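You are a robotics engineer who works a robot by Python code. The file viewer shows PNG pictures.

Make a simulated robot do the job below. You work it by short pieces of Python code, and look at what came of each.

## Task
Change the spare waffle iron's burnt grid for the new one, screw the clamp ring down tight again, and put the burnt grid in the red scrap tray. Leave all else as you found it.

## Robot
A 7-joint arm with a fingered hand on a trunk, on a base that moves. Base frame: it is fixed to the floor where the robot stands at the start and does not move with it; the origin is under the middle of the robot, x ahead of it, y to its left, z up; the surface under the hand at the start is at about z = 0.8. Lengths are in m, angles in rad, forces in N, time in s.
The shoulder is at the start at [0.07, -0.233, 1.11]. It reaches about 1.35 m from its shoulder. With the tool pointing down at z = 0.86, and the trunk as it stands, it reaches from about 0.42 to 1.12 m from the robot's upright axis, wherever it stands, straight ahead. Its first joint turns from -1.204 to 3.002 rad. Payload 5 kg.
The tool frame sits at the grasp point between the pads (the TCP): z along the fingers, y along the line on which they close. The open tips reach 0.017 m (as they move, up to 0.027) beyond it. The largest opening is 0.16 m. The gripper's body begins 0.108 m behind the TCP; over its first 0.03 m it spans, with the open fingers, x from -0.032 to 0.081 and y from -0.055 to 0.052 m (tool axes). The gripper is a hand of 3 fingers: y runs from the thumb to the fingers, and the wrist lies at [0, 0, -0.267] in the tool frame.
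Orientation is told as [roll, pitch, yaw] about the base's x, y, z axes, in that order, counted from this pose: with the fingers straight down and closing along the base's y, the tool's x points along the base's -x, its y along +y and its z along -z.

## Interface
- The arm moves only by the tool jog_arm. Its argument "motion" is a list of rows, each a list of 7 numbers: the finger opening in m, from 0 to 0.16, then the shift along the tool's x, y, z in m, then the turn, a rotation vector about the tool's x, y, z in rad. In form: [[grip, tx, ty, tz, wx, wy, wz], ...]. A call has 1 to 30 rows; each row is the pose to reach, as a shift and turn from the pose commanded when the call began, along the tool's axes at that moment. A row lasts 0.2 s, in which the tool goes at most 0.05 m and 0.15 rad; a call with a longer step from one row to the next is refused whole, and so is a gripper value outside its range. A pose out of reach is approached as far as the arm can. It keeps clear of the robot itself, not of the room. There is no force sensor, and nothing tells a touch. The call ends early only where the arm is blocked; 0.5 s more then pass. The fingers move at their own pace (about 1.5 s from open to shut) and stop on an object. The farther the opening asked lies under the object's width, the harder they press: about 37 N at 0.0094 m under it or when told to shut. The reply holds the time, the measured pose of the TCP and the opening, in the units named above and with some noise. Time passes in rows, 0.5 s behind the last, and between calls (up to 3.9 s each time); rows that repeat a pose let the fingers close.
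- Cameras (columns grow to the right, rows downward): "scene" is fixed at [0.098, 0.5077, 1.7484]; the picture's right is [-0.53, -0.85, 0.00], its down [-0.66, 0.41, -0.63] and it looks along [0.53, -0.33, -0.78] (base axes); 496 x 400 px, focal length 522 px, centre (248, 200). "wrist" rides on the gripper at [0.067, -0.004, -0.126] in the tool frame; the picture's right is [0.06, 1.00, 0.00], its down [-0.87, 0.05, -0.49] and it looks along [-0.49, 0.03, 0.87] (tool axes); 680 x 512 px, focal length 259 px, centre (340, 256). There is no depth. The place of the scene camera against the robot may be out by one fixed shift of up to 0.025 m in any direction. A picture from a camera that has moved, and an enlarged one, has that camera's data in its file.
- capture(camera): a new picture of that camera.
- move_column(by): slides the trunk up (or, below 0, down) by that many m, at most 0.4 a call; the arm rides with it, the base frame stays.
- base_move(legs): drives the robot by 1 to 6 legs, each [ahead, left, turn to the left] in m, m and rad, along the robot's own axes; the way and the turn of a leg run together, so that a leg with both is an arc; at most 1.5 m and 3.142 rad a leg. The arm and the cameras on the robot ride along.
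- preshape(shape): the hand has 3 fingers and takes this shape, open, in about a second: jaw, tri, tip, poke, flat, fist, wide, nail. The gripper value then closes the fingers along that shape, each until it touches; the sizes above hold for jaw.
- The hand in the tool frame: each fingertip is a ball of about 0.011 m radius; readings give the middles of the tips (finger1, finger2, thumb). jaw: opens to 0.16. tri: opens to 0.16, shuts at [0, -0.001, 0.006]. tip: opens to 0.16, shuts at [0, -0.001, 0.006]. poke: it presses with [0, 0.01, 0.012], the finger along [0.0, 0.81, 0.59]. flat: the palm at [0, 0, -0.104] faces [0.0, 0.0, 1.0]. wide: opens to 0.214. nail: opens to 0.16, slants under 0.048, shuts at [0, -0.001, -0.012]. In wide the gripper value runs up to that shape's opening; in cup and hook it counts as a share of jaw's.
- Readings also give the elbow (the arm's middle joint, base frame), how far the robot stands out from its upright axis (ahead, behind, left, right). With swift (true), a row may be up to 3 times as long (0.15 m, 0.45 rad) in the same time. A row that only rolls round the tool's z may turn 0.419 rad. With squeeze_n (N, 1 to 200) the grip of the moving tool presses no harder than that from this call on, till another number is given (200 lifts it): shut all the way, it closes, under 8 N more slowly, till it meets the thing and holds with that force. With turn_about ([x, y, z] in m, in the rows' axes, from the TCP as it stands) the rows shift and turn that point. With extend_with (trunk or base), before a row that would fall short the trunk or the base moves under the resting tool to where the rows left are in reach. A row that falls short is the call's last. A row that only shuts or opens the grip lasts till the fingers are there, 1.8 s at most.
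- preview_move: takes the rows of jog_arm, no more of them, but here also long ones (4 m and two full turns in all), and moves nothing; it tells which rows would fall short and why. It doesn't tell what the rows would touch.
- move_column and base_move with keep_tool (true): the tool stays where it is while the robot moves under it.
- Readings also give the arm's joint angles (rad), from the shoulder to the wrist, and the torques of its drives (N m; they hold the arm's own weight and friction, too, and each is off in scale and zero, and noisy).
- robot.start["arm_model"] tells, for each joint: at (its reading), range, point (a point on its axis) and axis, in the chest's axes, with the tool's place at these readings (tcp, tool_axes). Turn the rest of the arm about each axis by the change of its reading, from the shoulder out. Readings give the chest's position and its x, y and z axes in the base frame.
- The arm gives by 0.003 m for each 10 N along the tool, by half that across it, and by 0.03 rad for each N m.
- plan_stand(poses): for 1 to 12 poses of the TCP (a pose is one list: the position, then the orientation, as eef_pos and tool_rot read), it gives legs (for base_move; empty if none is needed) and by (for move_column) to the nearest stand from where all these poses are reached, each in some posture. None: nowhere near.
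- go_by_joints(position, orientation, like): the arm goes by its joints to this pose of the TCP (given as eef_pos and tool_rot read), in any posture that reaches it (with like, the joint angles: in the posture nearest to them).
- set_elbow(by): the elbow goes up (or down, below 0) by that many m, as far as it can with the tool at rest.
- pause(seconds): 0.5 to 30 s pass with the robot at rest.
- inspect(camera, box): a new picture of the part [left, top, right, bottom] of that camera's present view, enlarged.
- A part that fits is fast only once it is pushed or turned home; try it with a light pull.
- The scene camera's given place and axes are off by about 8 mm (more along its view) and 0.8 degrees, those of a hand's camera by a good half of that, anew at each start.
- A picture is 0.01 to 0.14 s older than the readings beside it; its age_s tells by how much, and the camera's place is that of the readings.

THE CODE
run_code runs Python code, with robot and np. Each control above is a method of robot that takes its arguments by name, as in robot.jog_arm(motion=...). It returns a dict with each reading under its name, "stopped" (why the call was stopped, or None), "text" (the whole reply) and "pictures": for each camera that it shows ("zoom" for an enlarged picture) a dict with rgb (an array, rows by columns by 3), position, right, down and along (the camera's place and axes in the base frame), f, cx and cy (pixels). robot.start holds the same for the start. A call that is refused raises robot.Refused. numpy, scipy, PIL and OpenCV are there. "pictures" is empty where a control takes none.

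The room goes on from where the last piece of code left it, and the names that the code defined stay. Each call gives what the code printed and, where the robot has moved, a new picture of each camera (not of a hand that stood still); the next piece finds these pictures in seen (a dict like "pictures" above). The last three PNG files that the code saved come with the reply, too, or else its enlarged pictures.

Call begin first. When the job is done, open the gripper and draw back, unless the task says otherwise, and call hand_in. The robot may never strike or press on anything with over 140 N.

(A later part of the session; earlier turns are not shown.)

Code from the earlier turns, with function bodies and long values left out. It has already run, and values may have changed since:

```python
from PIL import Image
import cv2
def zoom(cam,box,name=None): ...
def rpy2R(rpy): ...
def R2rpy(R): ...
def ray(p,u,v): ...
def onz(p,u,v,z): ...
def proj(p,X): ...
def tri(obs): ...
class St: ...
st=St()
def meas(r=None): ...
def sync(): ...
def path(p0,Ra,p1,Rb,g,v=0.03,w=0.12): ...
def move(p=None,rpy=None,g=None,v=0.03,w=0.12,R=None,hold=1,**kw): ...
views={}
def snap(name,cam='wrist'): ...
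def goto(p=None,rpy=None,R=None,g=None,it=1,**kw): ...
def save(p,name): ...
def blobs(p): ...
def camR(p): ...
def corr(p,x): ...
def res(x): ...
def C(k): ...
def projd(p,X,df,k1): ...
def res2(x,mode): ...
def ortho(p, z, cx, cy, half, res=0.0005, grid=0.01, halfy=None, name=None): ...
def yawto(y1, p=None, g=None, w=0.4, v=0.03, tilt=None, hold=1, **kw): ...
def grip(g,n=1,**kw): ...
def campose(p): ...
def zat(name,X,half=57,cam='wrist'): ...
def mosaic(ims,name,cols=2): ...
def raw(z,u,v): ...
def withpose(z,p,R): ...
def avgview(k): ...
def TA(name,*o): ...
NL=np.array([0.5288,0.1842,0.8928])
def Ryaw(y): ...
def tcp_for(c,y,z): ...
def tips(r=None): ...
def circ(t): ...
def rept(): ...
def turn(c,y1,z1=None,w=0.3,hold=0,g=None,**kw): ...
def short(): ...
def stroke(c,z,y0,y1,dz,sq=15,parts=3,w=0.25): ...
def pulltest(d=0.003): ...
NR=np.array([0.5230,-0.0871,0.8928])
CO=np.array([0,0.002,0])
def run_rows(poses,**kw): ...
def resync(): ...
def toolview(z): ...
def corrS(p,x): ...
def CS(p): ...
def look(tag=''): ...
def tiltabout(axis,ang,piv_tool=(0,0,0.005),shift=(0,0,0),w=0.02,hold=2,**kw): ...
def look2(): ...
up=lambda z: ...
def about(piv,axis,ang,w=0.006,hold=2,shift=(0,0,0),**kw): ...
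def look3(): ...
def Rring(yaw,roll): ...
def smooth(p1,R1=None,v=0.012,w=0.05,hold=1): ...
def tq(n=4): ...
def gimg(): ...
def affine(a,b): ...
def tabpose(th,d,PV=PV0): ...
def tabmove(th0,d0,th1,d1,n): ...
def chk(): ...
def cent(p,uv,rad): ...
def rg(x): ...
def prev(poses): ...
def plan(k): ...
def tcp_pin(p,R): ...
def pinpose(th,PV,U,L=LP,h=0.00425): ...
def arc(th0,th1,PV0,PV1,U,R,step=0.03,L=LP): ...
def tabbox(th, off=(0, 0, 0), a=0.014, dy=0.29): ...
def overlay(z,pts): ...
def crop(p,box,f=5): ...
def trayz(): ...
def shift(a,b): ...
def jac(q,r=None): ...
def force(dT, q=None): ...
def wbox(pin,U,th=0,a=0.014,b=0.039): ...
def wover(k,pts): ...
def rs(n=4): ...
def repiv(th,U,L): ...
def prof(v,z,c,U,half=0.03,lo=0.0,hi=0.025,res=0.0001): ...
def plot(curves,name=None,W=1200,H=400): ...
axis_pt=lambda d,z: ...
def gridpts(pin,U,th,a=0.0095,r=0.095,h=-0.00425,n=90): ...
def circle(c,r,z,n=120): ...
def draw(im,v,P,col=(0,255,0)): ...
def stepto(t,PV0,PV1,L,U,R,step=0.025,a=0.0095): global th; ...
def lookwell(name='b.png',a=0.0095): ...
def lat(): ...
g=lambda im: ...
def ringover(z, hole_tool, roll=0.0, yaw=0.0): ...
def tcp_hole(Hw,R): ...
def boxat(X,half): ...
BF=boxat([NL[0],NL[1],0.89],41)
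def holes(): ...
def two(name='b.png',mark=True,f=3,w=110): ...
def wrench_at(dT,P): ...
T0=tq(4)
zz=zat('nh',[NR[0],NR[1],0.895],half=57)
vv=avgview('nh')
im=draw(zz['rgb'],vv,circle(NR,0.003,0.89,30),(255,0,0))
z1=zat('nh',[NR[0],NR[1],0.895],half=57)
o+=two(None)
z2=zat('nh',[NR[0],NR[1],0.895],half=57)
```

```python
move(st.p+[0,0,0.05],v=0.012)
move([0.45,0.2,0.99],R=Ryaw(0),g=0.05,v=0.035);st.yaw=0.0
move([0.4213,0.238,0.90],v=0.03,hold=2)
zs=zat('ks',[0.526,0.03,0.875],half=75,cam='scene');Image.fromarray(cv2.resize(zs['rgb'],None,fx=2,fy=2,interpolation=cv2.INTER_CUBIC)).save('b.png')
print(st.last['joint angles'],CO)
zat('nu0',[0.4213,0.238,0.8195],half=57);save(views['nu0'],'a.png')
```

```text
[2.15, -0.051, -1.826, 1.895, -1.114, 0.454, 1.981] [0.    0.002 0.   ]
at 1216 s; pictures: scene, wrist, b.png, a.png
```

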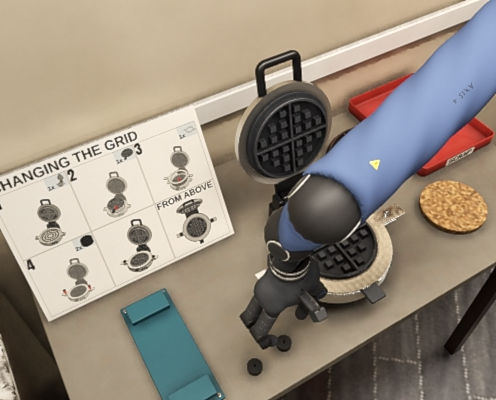

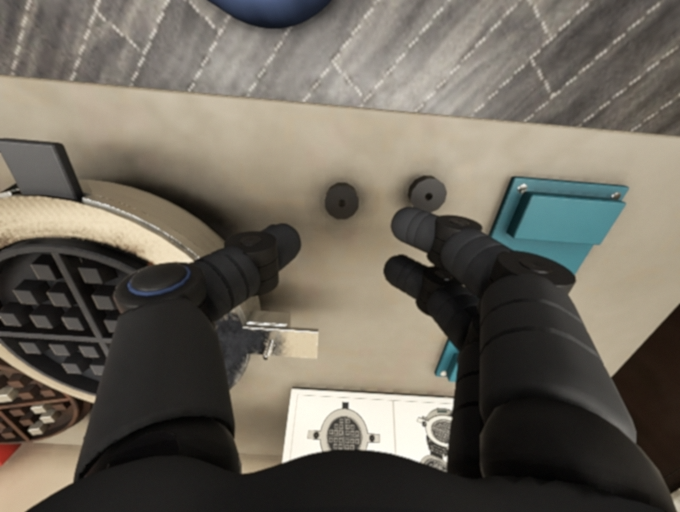

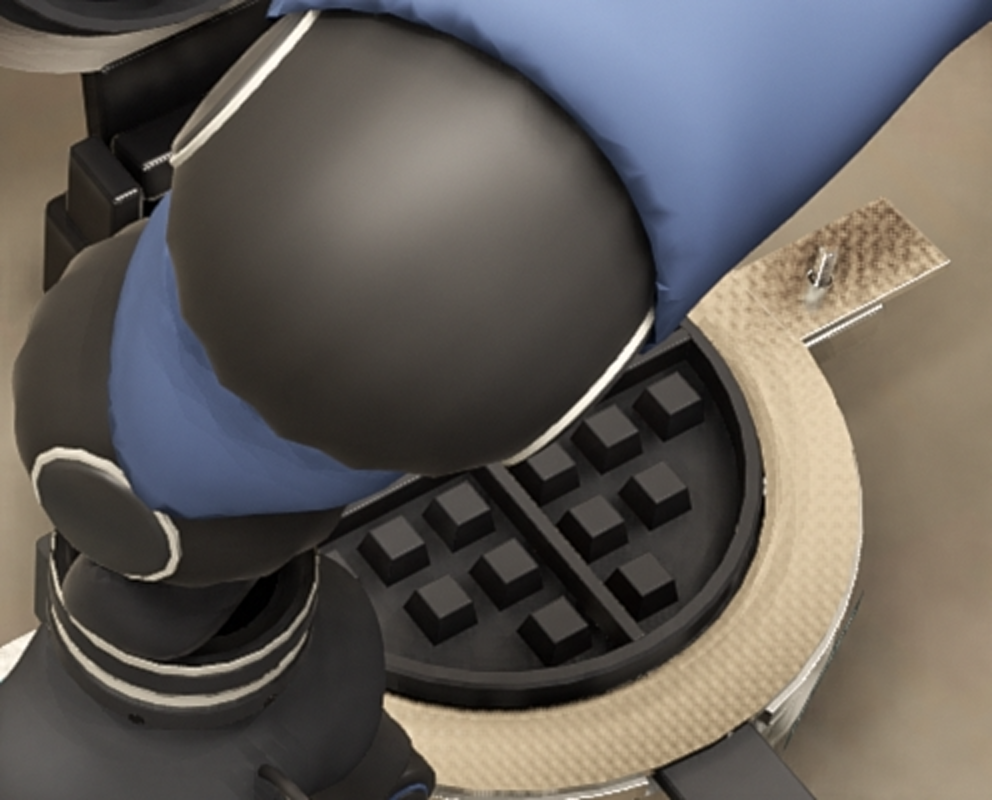

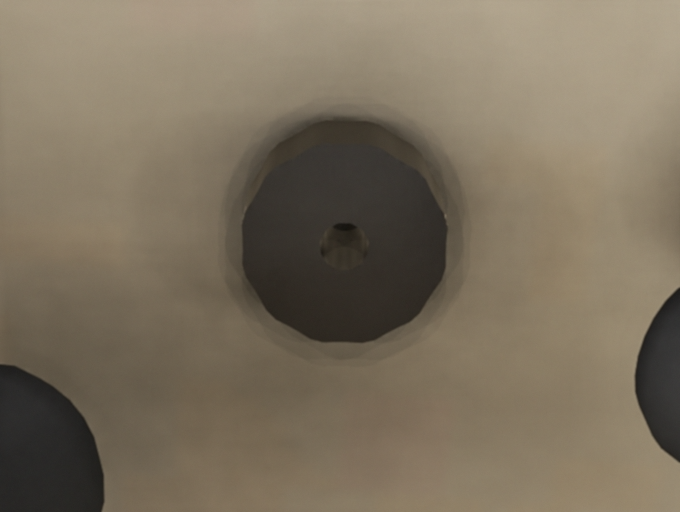

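```python
c1=onz(avgview('nu0'),345,246,0.8195);print(c1)
move(tcp_for(c1,0,0.835),g=0.045,v=0.015,hold=2);print(rs(3));Ta=tq(2)
move(tcp_for(c1,0,0.8212),v=0.003,hold=2);print(rs(3),force(tq(2)-Ta),st.p)
BOX4=[284,190,398,276]
def nutover(z,c=(0,0.002,0.001),h=0.017):
    v=toolview(z);im=z['rgb']
    im=(255*(im/255.)**0.7).astype(np.uint8)
    for r,zz in ((0.014,0),(0.00315,0),(0.014,h)):
        im=draw(im,v,circle(c,r,c[2]+zz,40))
    return im
z0=dict(zoom('wrist',BOX4))
grip(0.0,2,squeeze_n=7.9);grip(0.0,2,squeeze_n=15);z1=dict(zoom('wrist',BOX4));print(tips())
move(st.p+[0,0,0.01],v=0.003,hold=1);move(st.p+[0,0,0.10],v=0.02,hold=1);z2=dict(zoom('wrist',BOX4));print(tips())
mosaic([nutover(z) for z in (z0,z1,z2)],'a.png')
```

```text
[0.4204 0.2382 0.8195]
[ 0.0012  0.0017 -0.001 ]
[-0.0019 -0.001   0.0011] [ 0.0011 -0.0515  0.5319] [0.4185 0.2352 0.8223]
[[ 0.0144  0.0175  0.0051]
 [-0.015   0.021   0.0061]
 [-0.0004 -0.0179  0.0042]]
[[ 0.0144  0.0175  0.0051]
 [-0.015   0.021   0.0061]
 [-0.0004 -0.0179  0.0042]]
at 1229 s; pictures: scene, wrist, a.png
```

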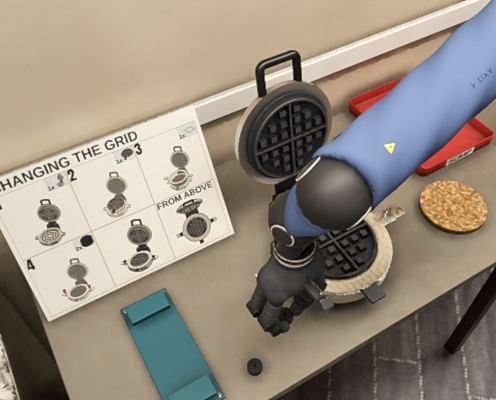

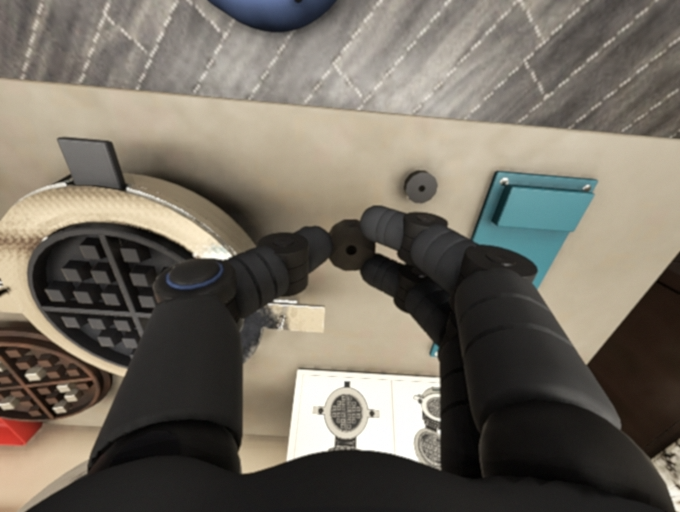

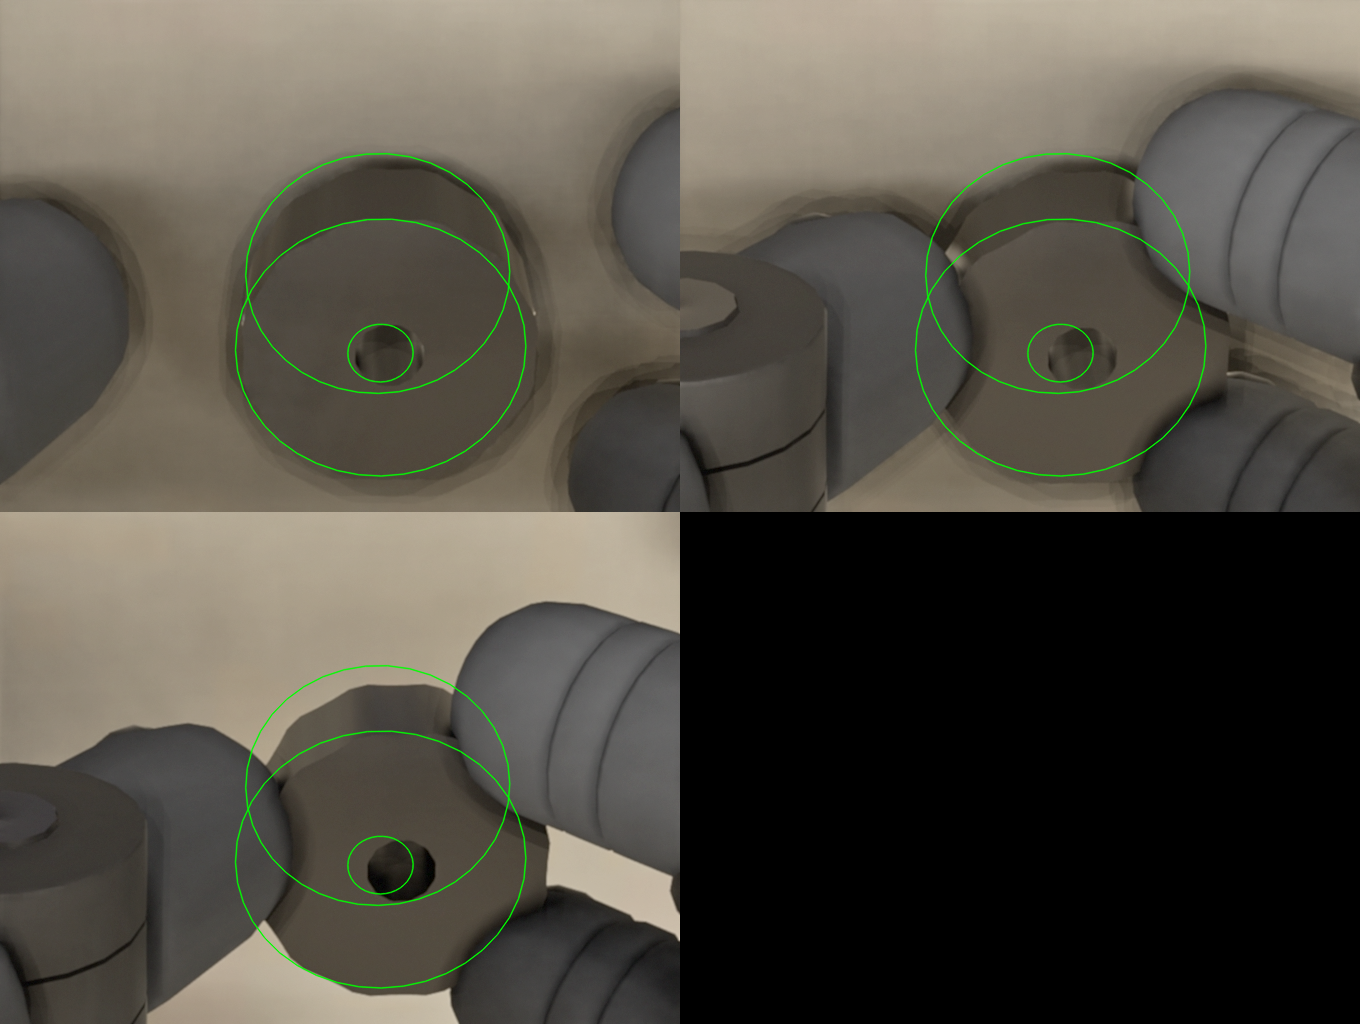

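```python
def nut_in_tool(z,u,v,zt):
    return onz(toolview(z),u,v,zt)
NT=nut_in_tool(z2,401,359,0.0026);print(NT)
def tcp_nut(c,ztop,y=None):
    R=st.R if y is None else Ryaw(y)
    return np.array([c[0],c[1],ztop])-R@NT
move(tcp_nut(NL,0.945),v=0.02,hold=2);print(rs(4));move(tcp_nut(NL,0.945),v=0.002,hold=2)
def studlook(S,B,name='a.png'):
    zz=zat('st',[S[0],S[1],0.905],half=57);vv=avgview('st')
    im=(255*(zz['rgb']/255.)**0.8).astype(np.uint8)
    im=draw(im,vv,circle(S,0.003,0.89,30),(255,0,0));im=draw(im,vv,circle(S,0.004,0.8745,30),(255,0,0))
    z=zoom('scene',B);v=CS(z);c=proj(v,np.array([S[0],S[1],0.905]));w=85;f=3;x0,y0=int(c[0])-w,int(c[1])-w
    s=cv2.resize(z['rgb'][y0:y0+2*w,x0:x0+2*w],None,fx=f,fy=f,interpolation=cv2.INTER_CUBIC)
    n=st.p+st.R@NT
    for P,col in ((circle(S,0.003,0.89,30),(255,0,0)),(circle(n,0.014,n[2],40),(0,255,0)),(circle(n,0.014,n[2]-0.017,40),(0,255,0)),(circle(n,0.00315,n[2],30),(0,255,0))):
        uv=(proj(v,P)-[x0,y0])*f-0.5;cv2.polylines(s,[np.round(uv*8).astype(np.int32)],False,col,1,cv2.LINE_AA,3)
    out=np.zeros((512,680+510,3),np.uint8);out[:,:680]=im;out[:510,680:]=s
    if name: Image.fromarray(out).save(name)
    return out
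o1=studlook(NL,BF,None)
move(tcp_nut(NL,0.915),v=0.006,hold=2);o2=studlook(NL,BF,None);print(views['st']['eef'][0]-st.p)
mosaic([o1,o2],'a.png',1)
```

```text
[-0.0014  0.0042  0.0026]
[ 0.001  -0.0004  0.0023]
[-0.0023  0.0003 -0.0017]
at 1236 s; pictures: scene, wrist, a.png
```

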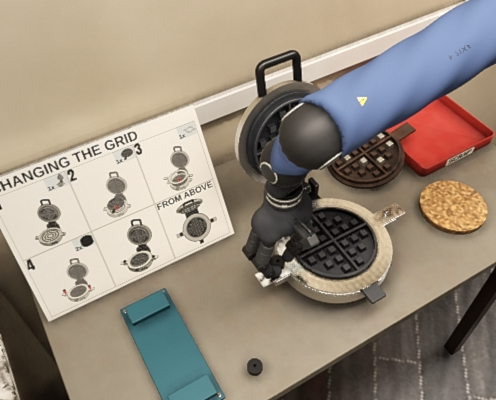

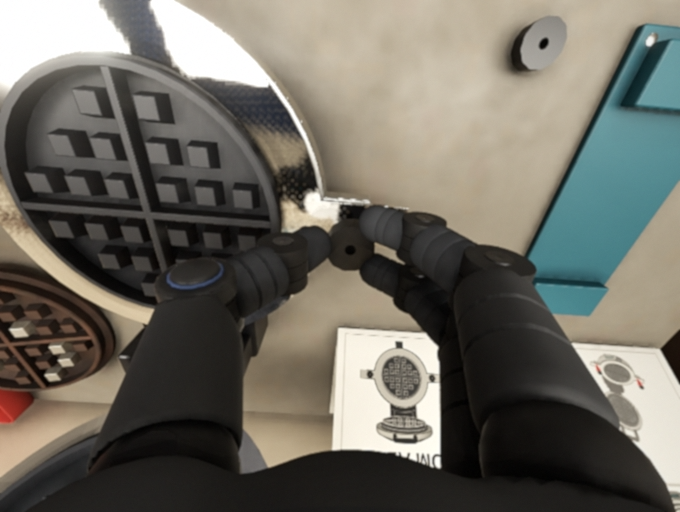

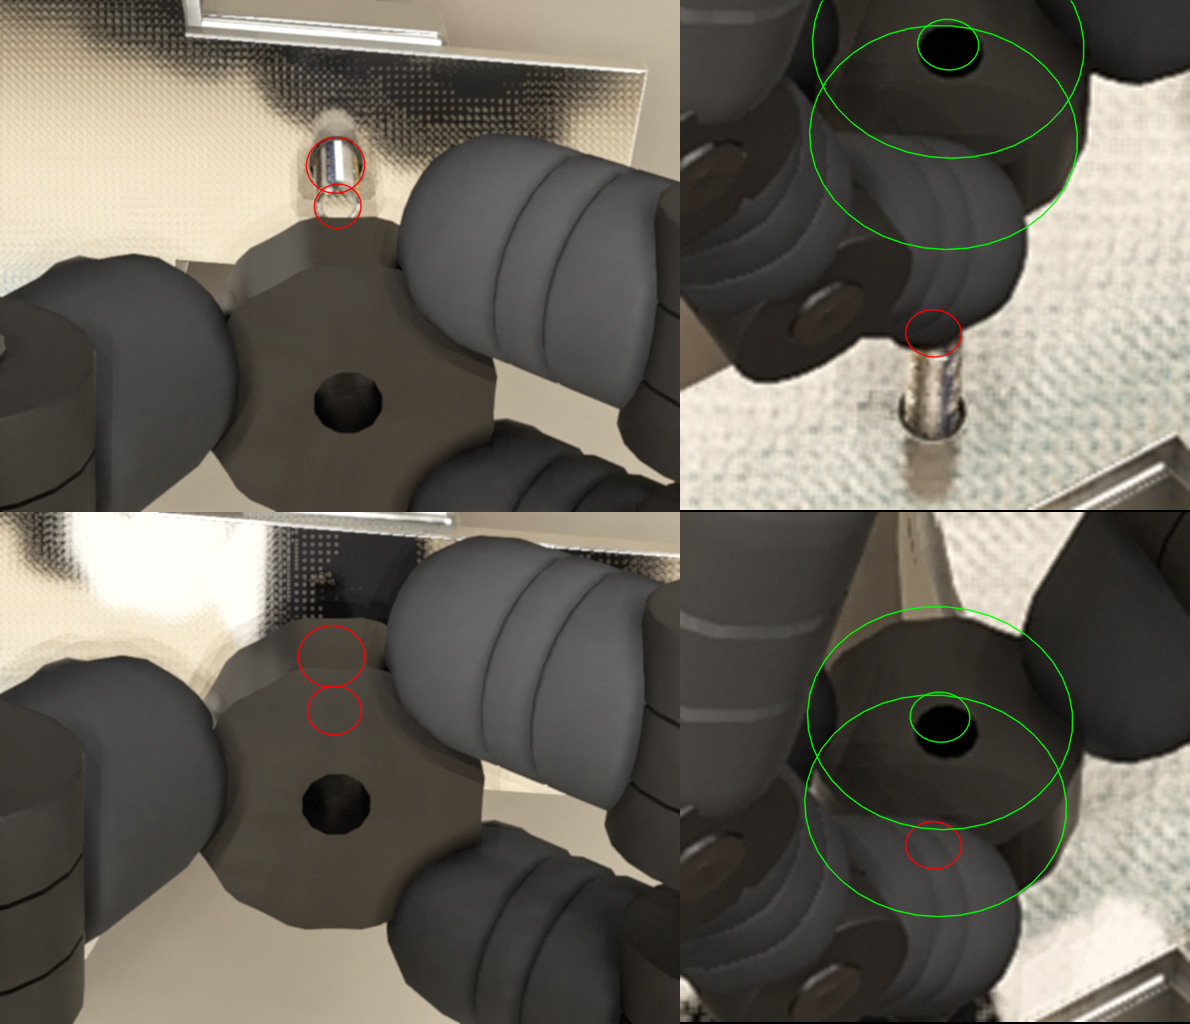

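```python
print(rs(4));move(tcp_nut(NL,0.911),v=0.002,hold=2);print(rs(4));move(tcp_nut(NL,0.9095),v=0.002,hold=2)
T0=tq(3);o=[studlook(NL,BF,None)]
def lower_nut(S,z0,z1,dz=0.0015,lim=3):
    z=z0
    while z>z1+1e-6:
        z-=dz;move(st.p-[0,0,dz],v=0.0015,hold=2);F=force(tq(2)-T0);print('top %.4f'%(st.p+st.R@NT)[2],F,(np.array(st.last['eef_pos'])-st.p)*1000)
        if np.linalg.norm(F)>lim: break
    return F
F=lower_nut(NL,0.9095,0.896)
o.append(studlook(NL,BF,None));mosaic(o,'a.png',1)
```

```text
[-0.0023  0.0003 -0.0015]
[ 0.0014 -0.0009  0.    ]
top 0.9080 [-0.3341 -0.2593  0.0115] [1.182  1.3971 0.3   ]
top 0.9065 [ 0.0391 -0.0529 -0.2908] [-0.018   0.9971 -1.2   ]
top 0.9050 [-0.792  -1.2091 -0.1416] [ 0.382   0.2971 -0.1   ]
top 0.9035 [-0.751  -2.8419 -0.2749] [ 1.982   1.7971 -0.8   ]
top 0.9020 [-1.7968 -3.0238  0.9897] [2.182  1.7971 0.1   ]
at 1252 s; pictures: scene, wrist, a.png
```

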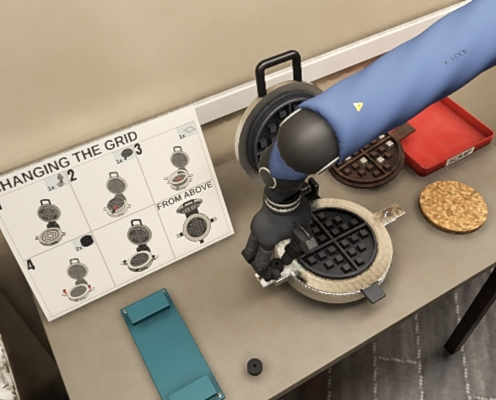

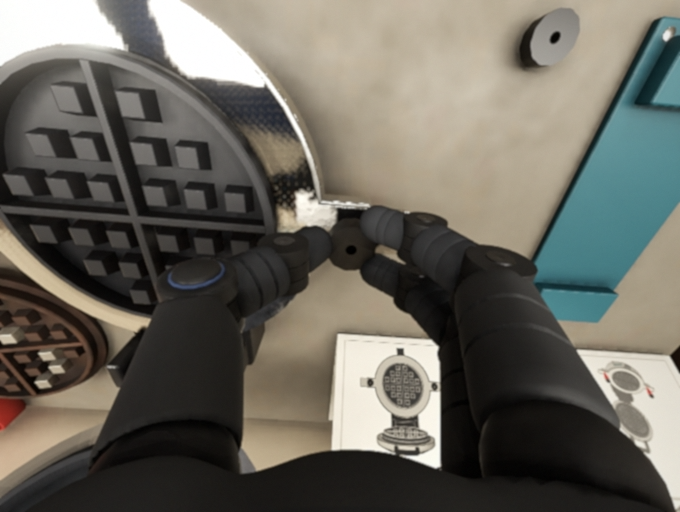

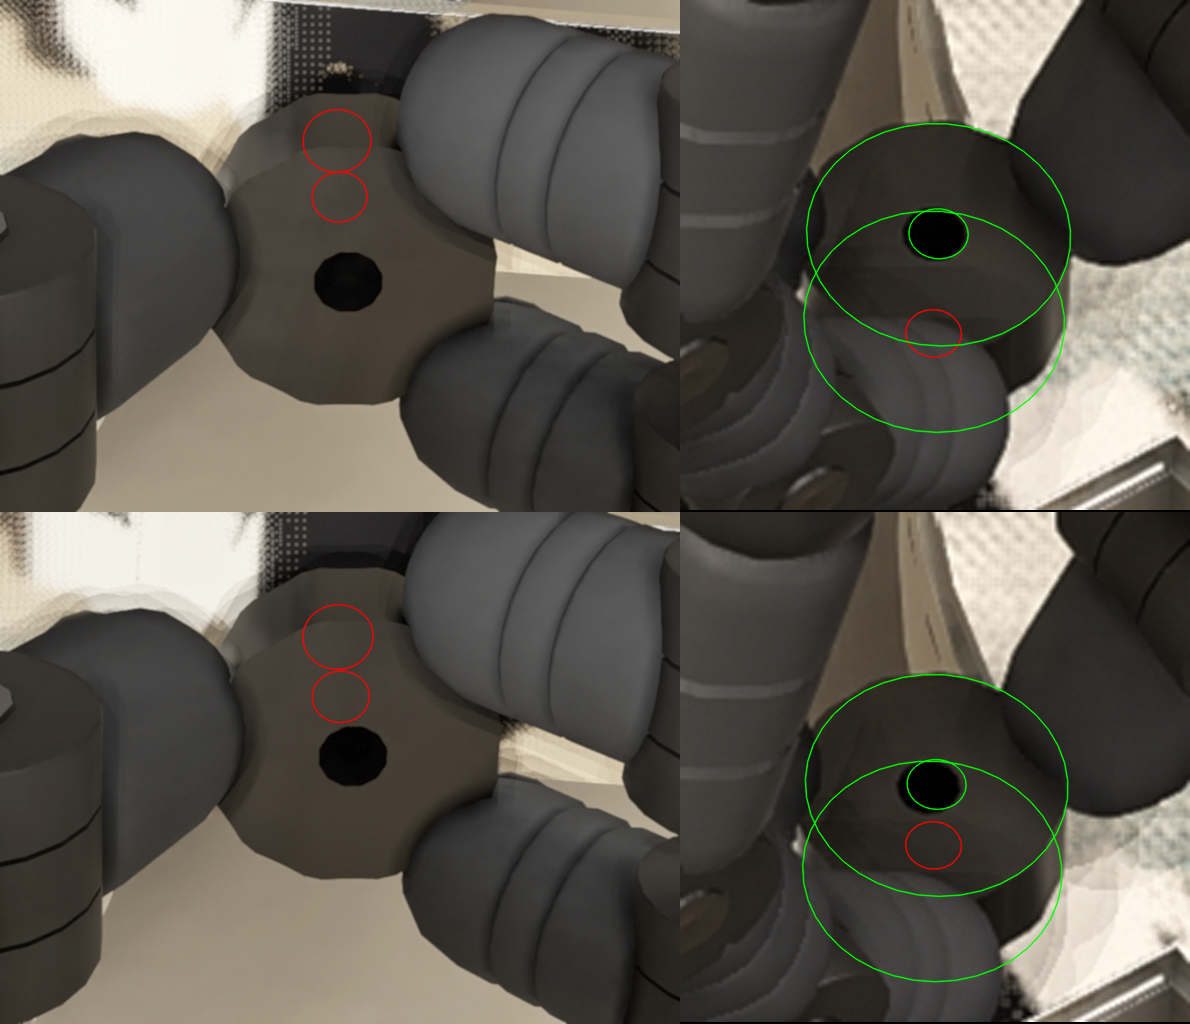

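```python
move(st.p+[-0.0006,-0.001,0],v=0.001,hold=2);print(force(tq(2)-T0))
for i in range(7):
    move(st.p-[0,0,0.001],v=0.001,hold=2);F=force(tq(2)-T0);print('top %.4f'%(st.p+st.R@NT)[2],F,(np.array(st.last['eef_pos'])-st.p)*1000)
    if F[2]>3: break
    if np.linalg.norm(F[:2])>2: move(st.p+np.r_[F[:2],0]*0.0002,v=0.001,hold=1)
studlook(NL,BF)
print(st.last['joint angles'])
```

```text
[-0.4249 -0.2721 -0.3924]
top 0.9010 [-0.0448  0.0047  0.1528] [0.882  1.3971 0.8   ]
top 0.9000 [-0.357  -0.0798 -0.315 ] [-0.018  -0.0029 -0.4   ]
top 0.8990 [-2.097   1.2447 -1.0378] [-0.618   2.2971 -1.2   ]
top 0.8980 [ 3.0672 -0.4359  1.8152] [-0.4986  2.2482 -0.5   ]
top 0.8970 [-2.056  -0.9032  2.455 ] [-0.8121  2.4354  0.4   ]
top 0.8960 [-1.1596  0.2772  4.5765] [1.0991 1.616  1.7   ]
[2.145, 0.04, -1.944, 1.791, -1.107, 0.482, 1.758]
at 1266 s; pictures: scene, wrist, a.png
```

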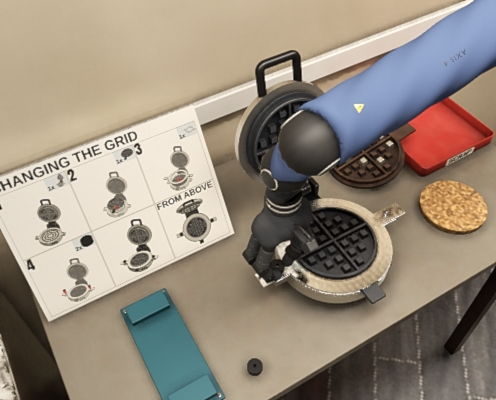

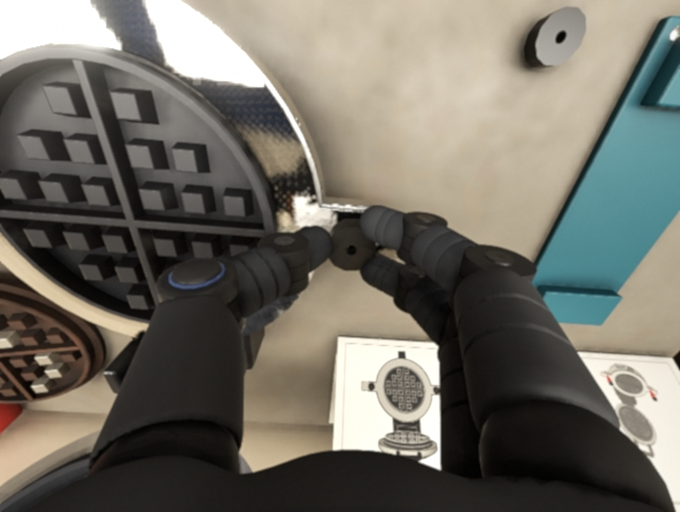

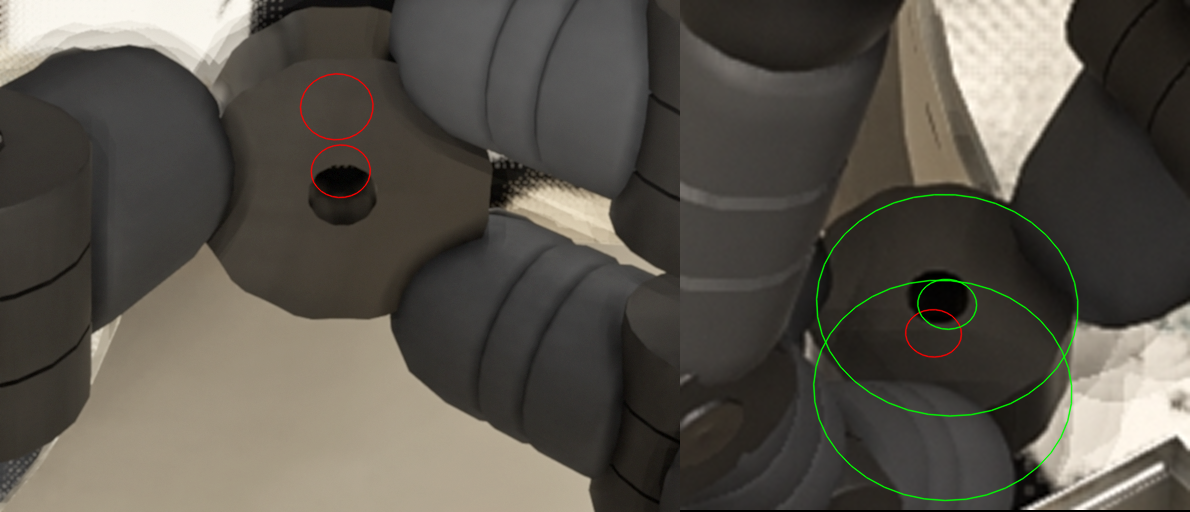

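```python
ax=st.p+st.R@NT+np.array([0.0003,0.0015,0]);print(ax,NL)
move(st.p+[0,0,0.0005],v=0.001)
about(np.r_[ax[:2],st.p[2]],[0,0,1],-0.7,w=0.14,hold=1);st.yaw=-0.7;short()
grip(0.045,1);move(st.p+[0,0,0.001],v=0.002)
print(prev([(tcp_for(NL,y,0.9),Ryaw(y)) for y in (-0.9,-1.1,0,1,2,3,4,4.4,4.6,4.7)]))
studlook(NL,BF)
```

```text
[0.5283 0.1847 0.896 ] [0.5288 0.1842 0.8928]
yaw -0.70 meas -0.702 dp [1.3738 0.1927 1.9   ] open 0.0158 tq [48.02, 5.93, 14.85, -5.01, 0.15, -0.25, -0.67] circ [-1.308   3.2508] tipz [5.8 6.7 4.9] None
would fall short: row 6, 7, 8, 9, 10 (row 6: joint 5, 7 at its end (1 is at the shoulder); short by 0.003 m and 1.92 rad; another posture of the arm reaches the last pose; with extend_with the robot looks for a place from which the rows are in reach)
fingertips at the last pose, as now bent (base frame): [[0.561, 0.2, 0.893], [0.56, 0.17, 0.893], [0.493, 0.185, 0.894]]
at 1270 s; pictures: scene, wrist, a.png
```

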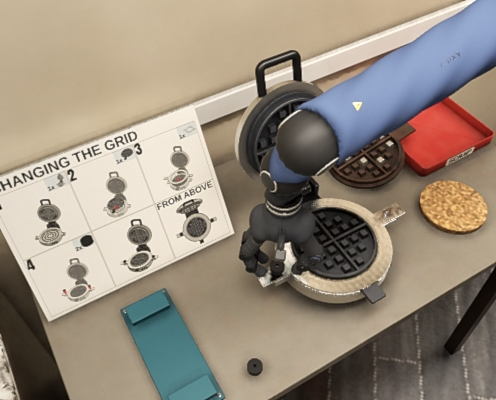

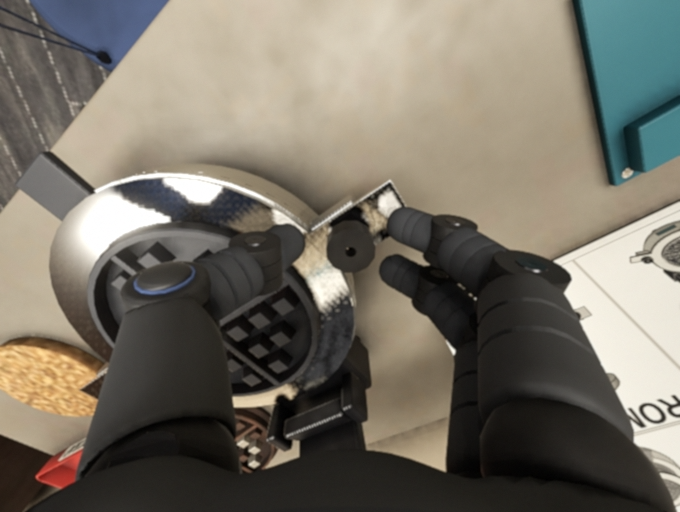

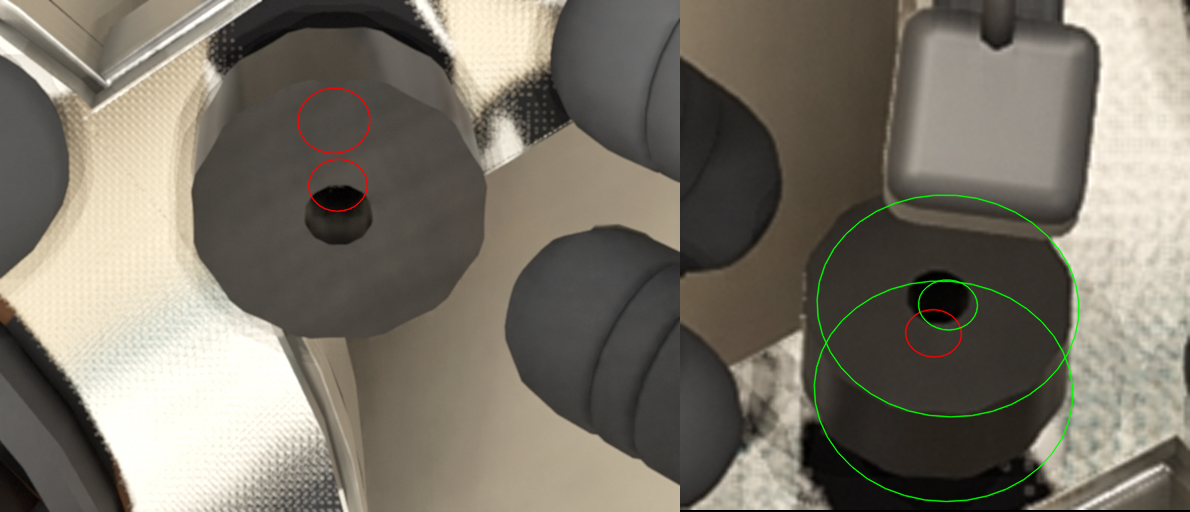

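```python
def nut_h(S,B,show=None):
    z=zoom('scene',B);v=CS(z);c=proj(v,np.array([S[0],S[1],0.895]));w=22
    x0,y0=int(c[0])-w,int(c[1])-w;g=z['rgb'][y0:y0+2*w,x0:x0+2*w].mean(2)
    g=cv2.GaussianBlur(g.astype(np.float32),(0,0),0.8)
    if show is not None: show.append(cv2.resize((255*(z['rgb'][y0-40:y0+2*w+40,x0-40:x0+2*w+40]/255.)**0.6).astype(np.uint8),None,fx=4,fy=4,interpolation=cv2.INTER_CUBIC))
    # top rim of the hole: the topmost dark run in the middle columns
    thr=(np.percentile(g,3)+np.median(g))/2;m=g<thr
    ys,xs=np.nonzero(m);u,vv=xs.mean()+x0+.5,ys.mean()+y0+.5
    zs=np.linspace(0.885,0.905,401);P=proj(v,np.c_[np.full(401,S[0]),np.full(401,S[1]),zs])
    i=np.argmin((P[:,0]-u)**2+(P[:,1]-vv)**2);return zs[i],m.sum()
def cw(S,z,y0,y1,sq=15,parts=3,pre=0.0,w=0.25,lim=0.12):
    grip(0.045);turn(S,y0,z1=z,w=0.38,hold=1)
    t0=tq(2)
    grip(0.0,squeeze_n=sq);grip(0.0,1);tp=tips()
    for i in range(parts):
        y=y0+(y1-y0)*(i+1)/parts
        turn(S,y,z1=z-pre+(y-y0)/(2*np.pi)*0.0015,w=w,hold=1);r=st.last
        print('  yaw %.2f dyaw %.3f j7 %.2f'%(y,(r['tool_rot'][2]-y+np.pi)%(2*np.pi)-np.pi,r['joint torques'][6]),'F',force(np.array(r['joint torques'])-t0),'dp',(np.array(r['eef_pos'])-st.p)*1000)
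sh=[];print(nut_h(NL,BF,sh));print(rs(3))
zc=0.899
for k in range(2):
    cw(NL,zc,4.5,-0.7,pre=0.0005);grip(0.045);print(nut_h(NL,BF,sh));zc-=0.00124
mosaic(sh,'a.png',3)
```

```text
(np.float64(0.8972), np.int64(279))
[ 0.0009  0.0028 -0.0006]
Traceback (most recent call last):
  File "code149", line 22, in <module>
    cw(NL,zc,4.5,-0.7,pre=0.0005);grip(0.045);print(nut_h(NL,BF,sh));zc-=0.00124
    ~~^^^^^^^^^^^^^^^^^^^^^^^^^^^
  File "code149", line 12, in cw
    grip(0.045);turn(S,y0,z1=z,w=0.38,hold=1)
                ~~~~^^^^^^^^^^^^^^^^^^^^^^^^^
  File "code20", line 10, in turn
    return run_rows(ps,**kw)
  File "code35", line 8, in run_rows
    r=robot.jog_arm(motion=rows,**kw);st.last=r
Refused: row 1 steps farther than a row can; nothing moved
at 1272 s; pictures: scene, wrist, 1999_zoom.png
```

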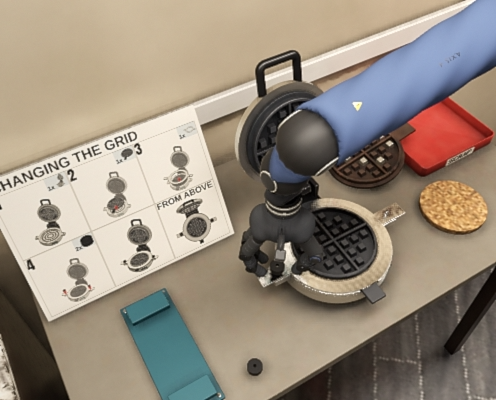

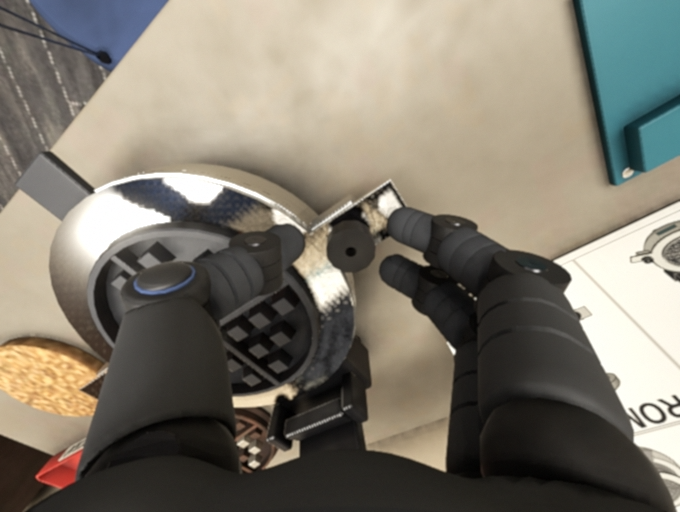

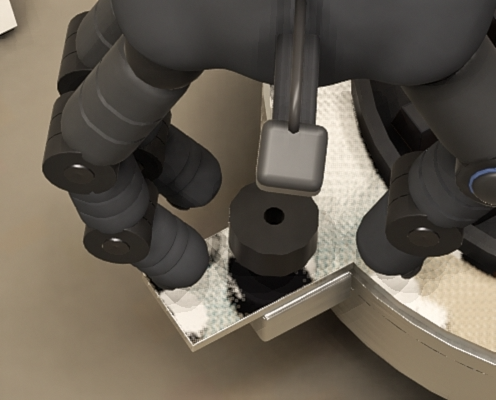

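```python
st.yaw=-0.7
def cw(S,z,y0,y1,sq=15,parts=3,pre=0.0,w=0.25):
    grip(0.045);move(tcp_for(S,st.yaw,z),R=Ryaw(st.yaw),v=0.003,hold=0);turn(S,y0,z1=z,w=0.38,hold=1)
    t0=tq(2)
    grip(0.0,squeeze_n=sq);grip(0.0,1)
    if pre: move(st.p-[0,0,pre],v=0.002,hold=0)
    for i in range(parts):
        y=y0+(y1-y0)*(i+1)/parts
        turn(S,y,z1=z-pre+(y-y0)/(2*np.pi)*0.0015,w=w,hold=1);r=st.last
        print('  yaw %.2f dyaw %.3f j7 %.2f'%(y,(r['tool_rot'][2]-y+np.pi)%(2*np.pi)-np.pi,r['joint torques'][6]),'F',force(np.array(r['joint torques'])-t0),'dp',(np.array(r['eef_pos'])-st.p)*1000)
zc=0.899
for k in range(2):
    cw(NL,zc,4.5,-0.7,pre=0.0005);grip(0.045);print(nut_h(NL,BF,sh));zc-=0.00124
mosaic(sh,'a.png',3)
```

```text
yaw 2.77 dyaw -0.001 j7 -0.90 F [-3.9256  1.9593 -8.0528] dp [-2.2324  1.6389  0.5138]
  yaw 1.03 dyaw 0.002 j7 -0.76 F [  6.4025   6.8956 -12.1267] dp [1.782  1.5239 1.0276]
  yaw -0.70 dyaw -0.003 j7 -0.81 F [  9.145   -1.2475 -15.8102] dp [ 1.5884 -1.1703  1.3414]
(np.float64(0.8963), np.int64(274))
  yaw 2.77 dyaw 0.000 j7 -0.74 F [-1.7333  3.4161 -8.4393] dp [-1.1324  0.0389  0.2538]
  yaw 1.03 dyaw -0.001 j7 -0.62 F [  5.7991   5.7791 -11.5507] dp [1.482  0.8239 0.6676]
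  yaw -0.70 dyaw -0.003 j7 -0.64 F [  0.7331   1.3673 -13.2631] dp [-0.9116 -1.9703  2.2814]
(np.float64(0.8958), np.int64(256))
at 1302 s; pictures: scene, wrist, a.png
```

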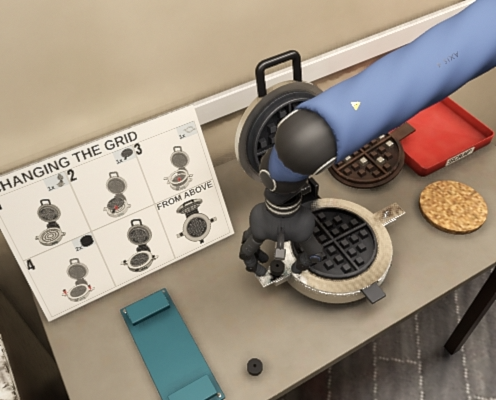

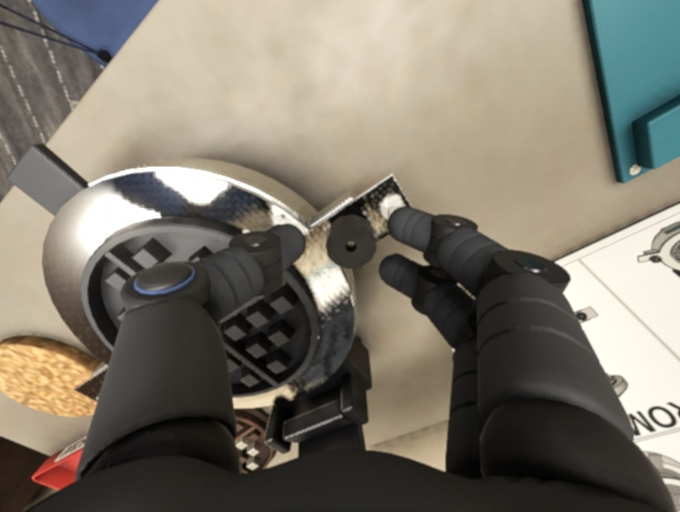

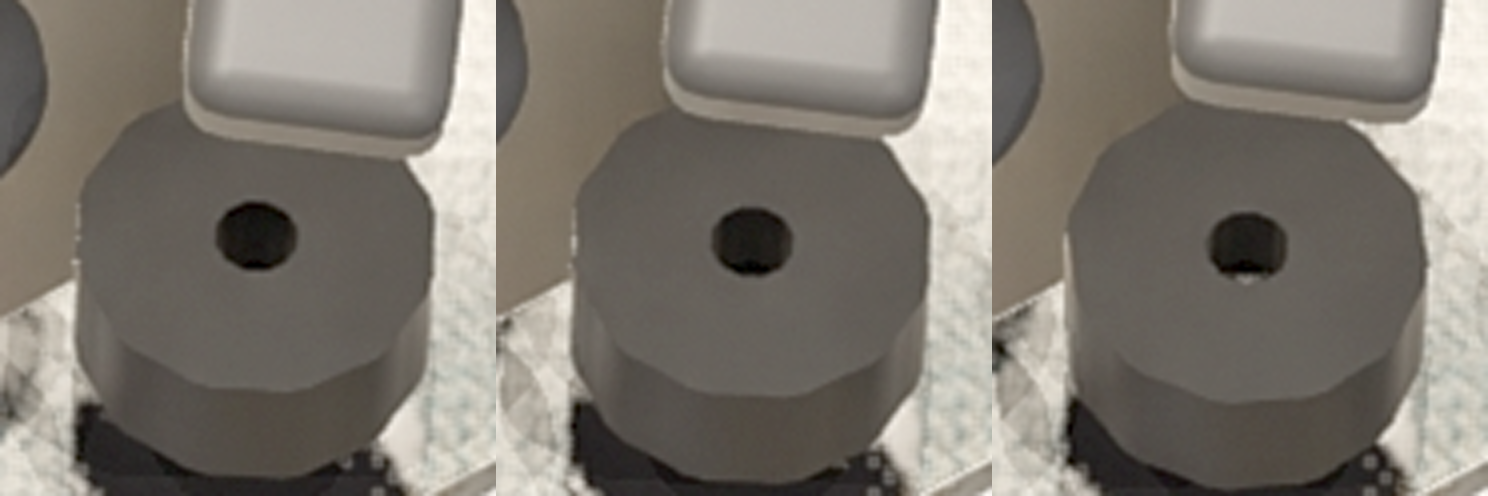

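```python
def endforce():
    a=tq(3);grip(0.045);b=tq(3);print('   end: j7 %.3f'%(a[6]-b[6]),'F',force(a-b))
sh=sh[-1:]
zc=0.897
for k in range(2):
    cw(NL,zc,4.5,-0.7,pre=0.0);endforce();print(nut_h(NL,BF,sh));zc-=0.001
mosaic(sh,'a.png',3)
```

```text
yaw 2.77 dyaw -0.007 j7 -0.64 F [-1.9213  2.4591 -9.8571] dp [-3.1324 -0.3611 -0.2862]
  yaw 1.03 dyaw -0.005 j7 -0.88 F [  5.3133   8.7749 -15.2922] dp [0.582  0.1239 0.9276]
  yaw -0.70 dyaw -0.006 j7 -0.83 F [  3.4787   3.4078 -14.3524] dp [ 0.4884 -1.2703  0.2414]
   end: j7 0.040 F [ 1.5391  4.399  -1.0065]
(np.float64(0.8954), np.int64(224))
  yaw 2.77 dyaw -0.006 j7 -0.71 F [-0.7683  2.9589 -6.6813] dp [-0.4324 -0.5611 -0.0862]
  yaw 1.03 dyaw -0.002 j7 -0.72 F [  1.9405   4.9775 -10.1999] dp [ 0.482  -0.2761  0.2276]
  yaw -0.70 dyaw -0.005 j7 -0.60 F [  3.2566   4.2639 -13.6649] dp [-1.0116 -0.0703 -0.8586]
   end: j7 0.007 F [-0.6099  6.067  -0.1765]
(np.float64(0.89525), np.int64(181))
at 1336 s; pictures: scene, wrist, a.png
```

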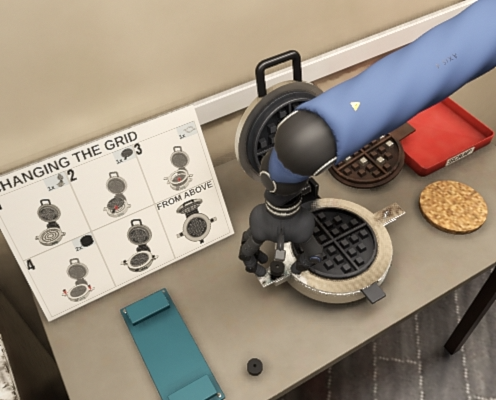

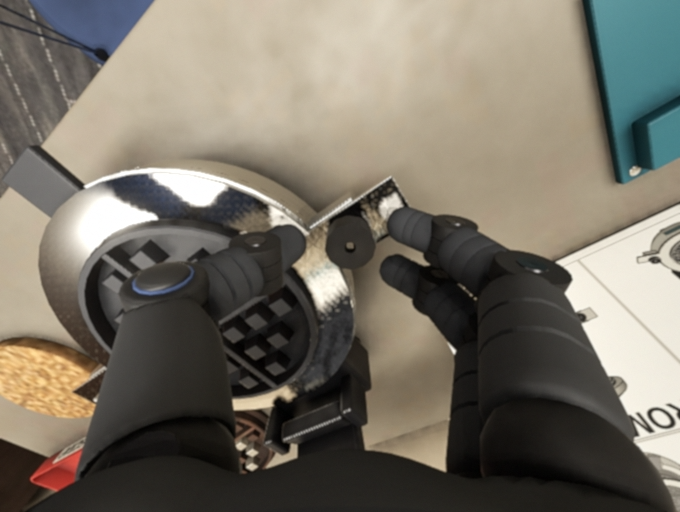

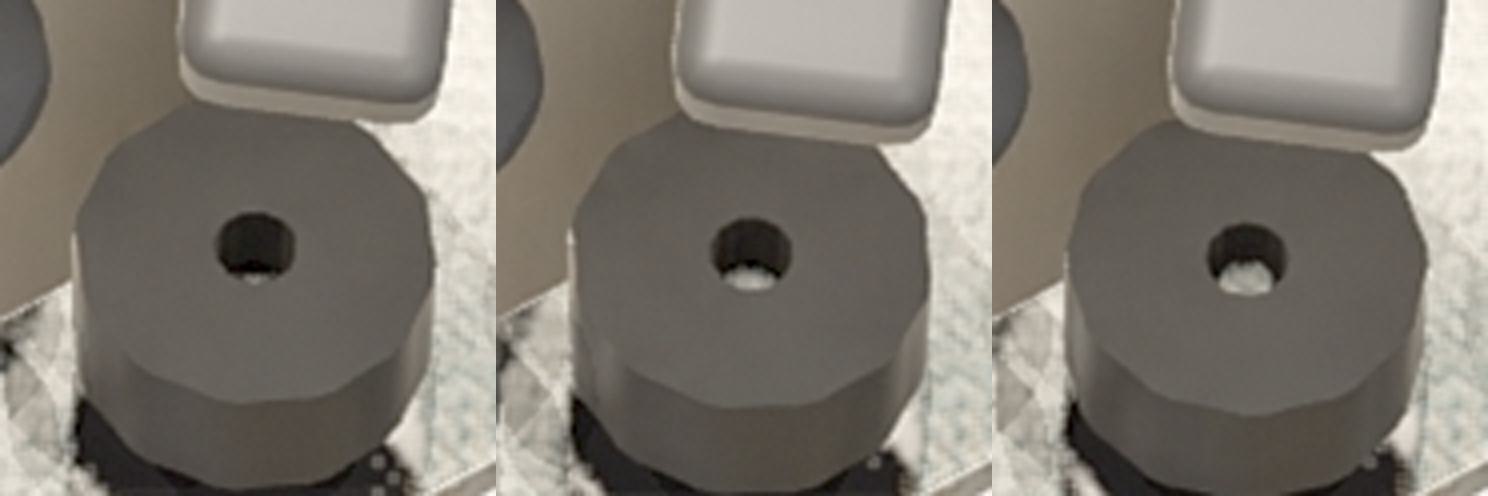

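```python
def cwfine(S,z,y0,ys,sq,pitch=0.001,stop=None,n=3):
    grip(0.045);move(tcp_for(S,st.yaw,z),R=Ryaw(st.yaw),v=0.003,hold=0);turn(S,y0,z1=z,w=0.38,hold=1)
    t0=tq(3)[6]
    grip(0.0,squeeze_n=sq);grip(0.0,1);zs=[]
    for y in ys:
        turn(S,y,z1=z+(y-y0)/(2*np.pi)*pitch,w=0.14,hold=1);T=tq(n);r=st.last
        zs.append(cv2.resize((255*(zoom('wrist',BOX4)['rgb']/255.)**0.6).astype(np.uint8),None,fx=0.5,fy=0.5,interpolation=cv2.INTER_AREA))
        print('  yaw %.2f dyaw %.3f j7 %.3f'%(y,(r['tool_rot'][2]-y+np.pi)%(2*np.pi)-np.pi,T[6]-t0),'dp',(np.array(r['eef_pos'])-st.p)*1000,r['opening'])
        if stop and T[6]-t0>stop: break
    return zs
zs=cwfine(NL,0.8955,4.5,[3.5,2.5,1.9,1.3,0.8,0.3,-0.2,-0.7],18)
endforce();print(nut_h(NL,BF,sh))
mosaic(zs,'b.png',4);mosaic(sh[-2:],'a.png',2)
```

```text
yaw 3.50 dyaw 0.003 j7 0.037 dp [-1.1984 -0.8729 -0.1408] 0.018
  yaw 2.50 dyaw 0.001 j7 0.033 dp [-0.7969  0.1977  1.3183] 0.0177
  yaw 1.90 dyaw -0.003 j7 0.070 dp [0.7074 0.5534 1.5138] 0.0176
  yaw 1.30 dyaw -0.004 j7 -0.003 dp [-0.1271 -0.565   0.1093] 0.0175
  yaw 0.80 dyaw -0.001 j7 0.053 dp [ 2.1653 -0.5066  0.1889] 0.0173
  yaw 0.30 dyaw -0.002 j7 0.097 dp [ 1.509  -1.4893 -0.0315] 0.0173
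  yaw -0.20 dyaw 0.005 j7 0.067 dp [-0.1027 -0.3399 -0.452 ] 0.0182
  yaw -0.70 dyaw -0.001 j7 0.183 dp [-1.1116 -0.7703  0.1276] 0.0178
   end: j7 0.133 F [-2.7985  2.5129  0.1432]
(np.float64(0.895), np.int64(156))
at 1372 s; pictures: scene, wrist, b.png, a.png
```

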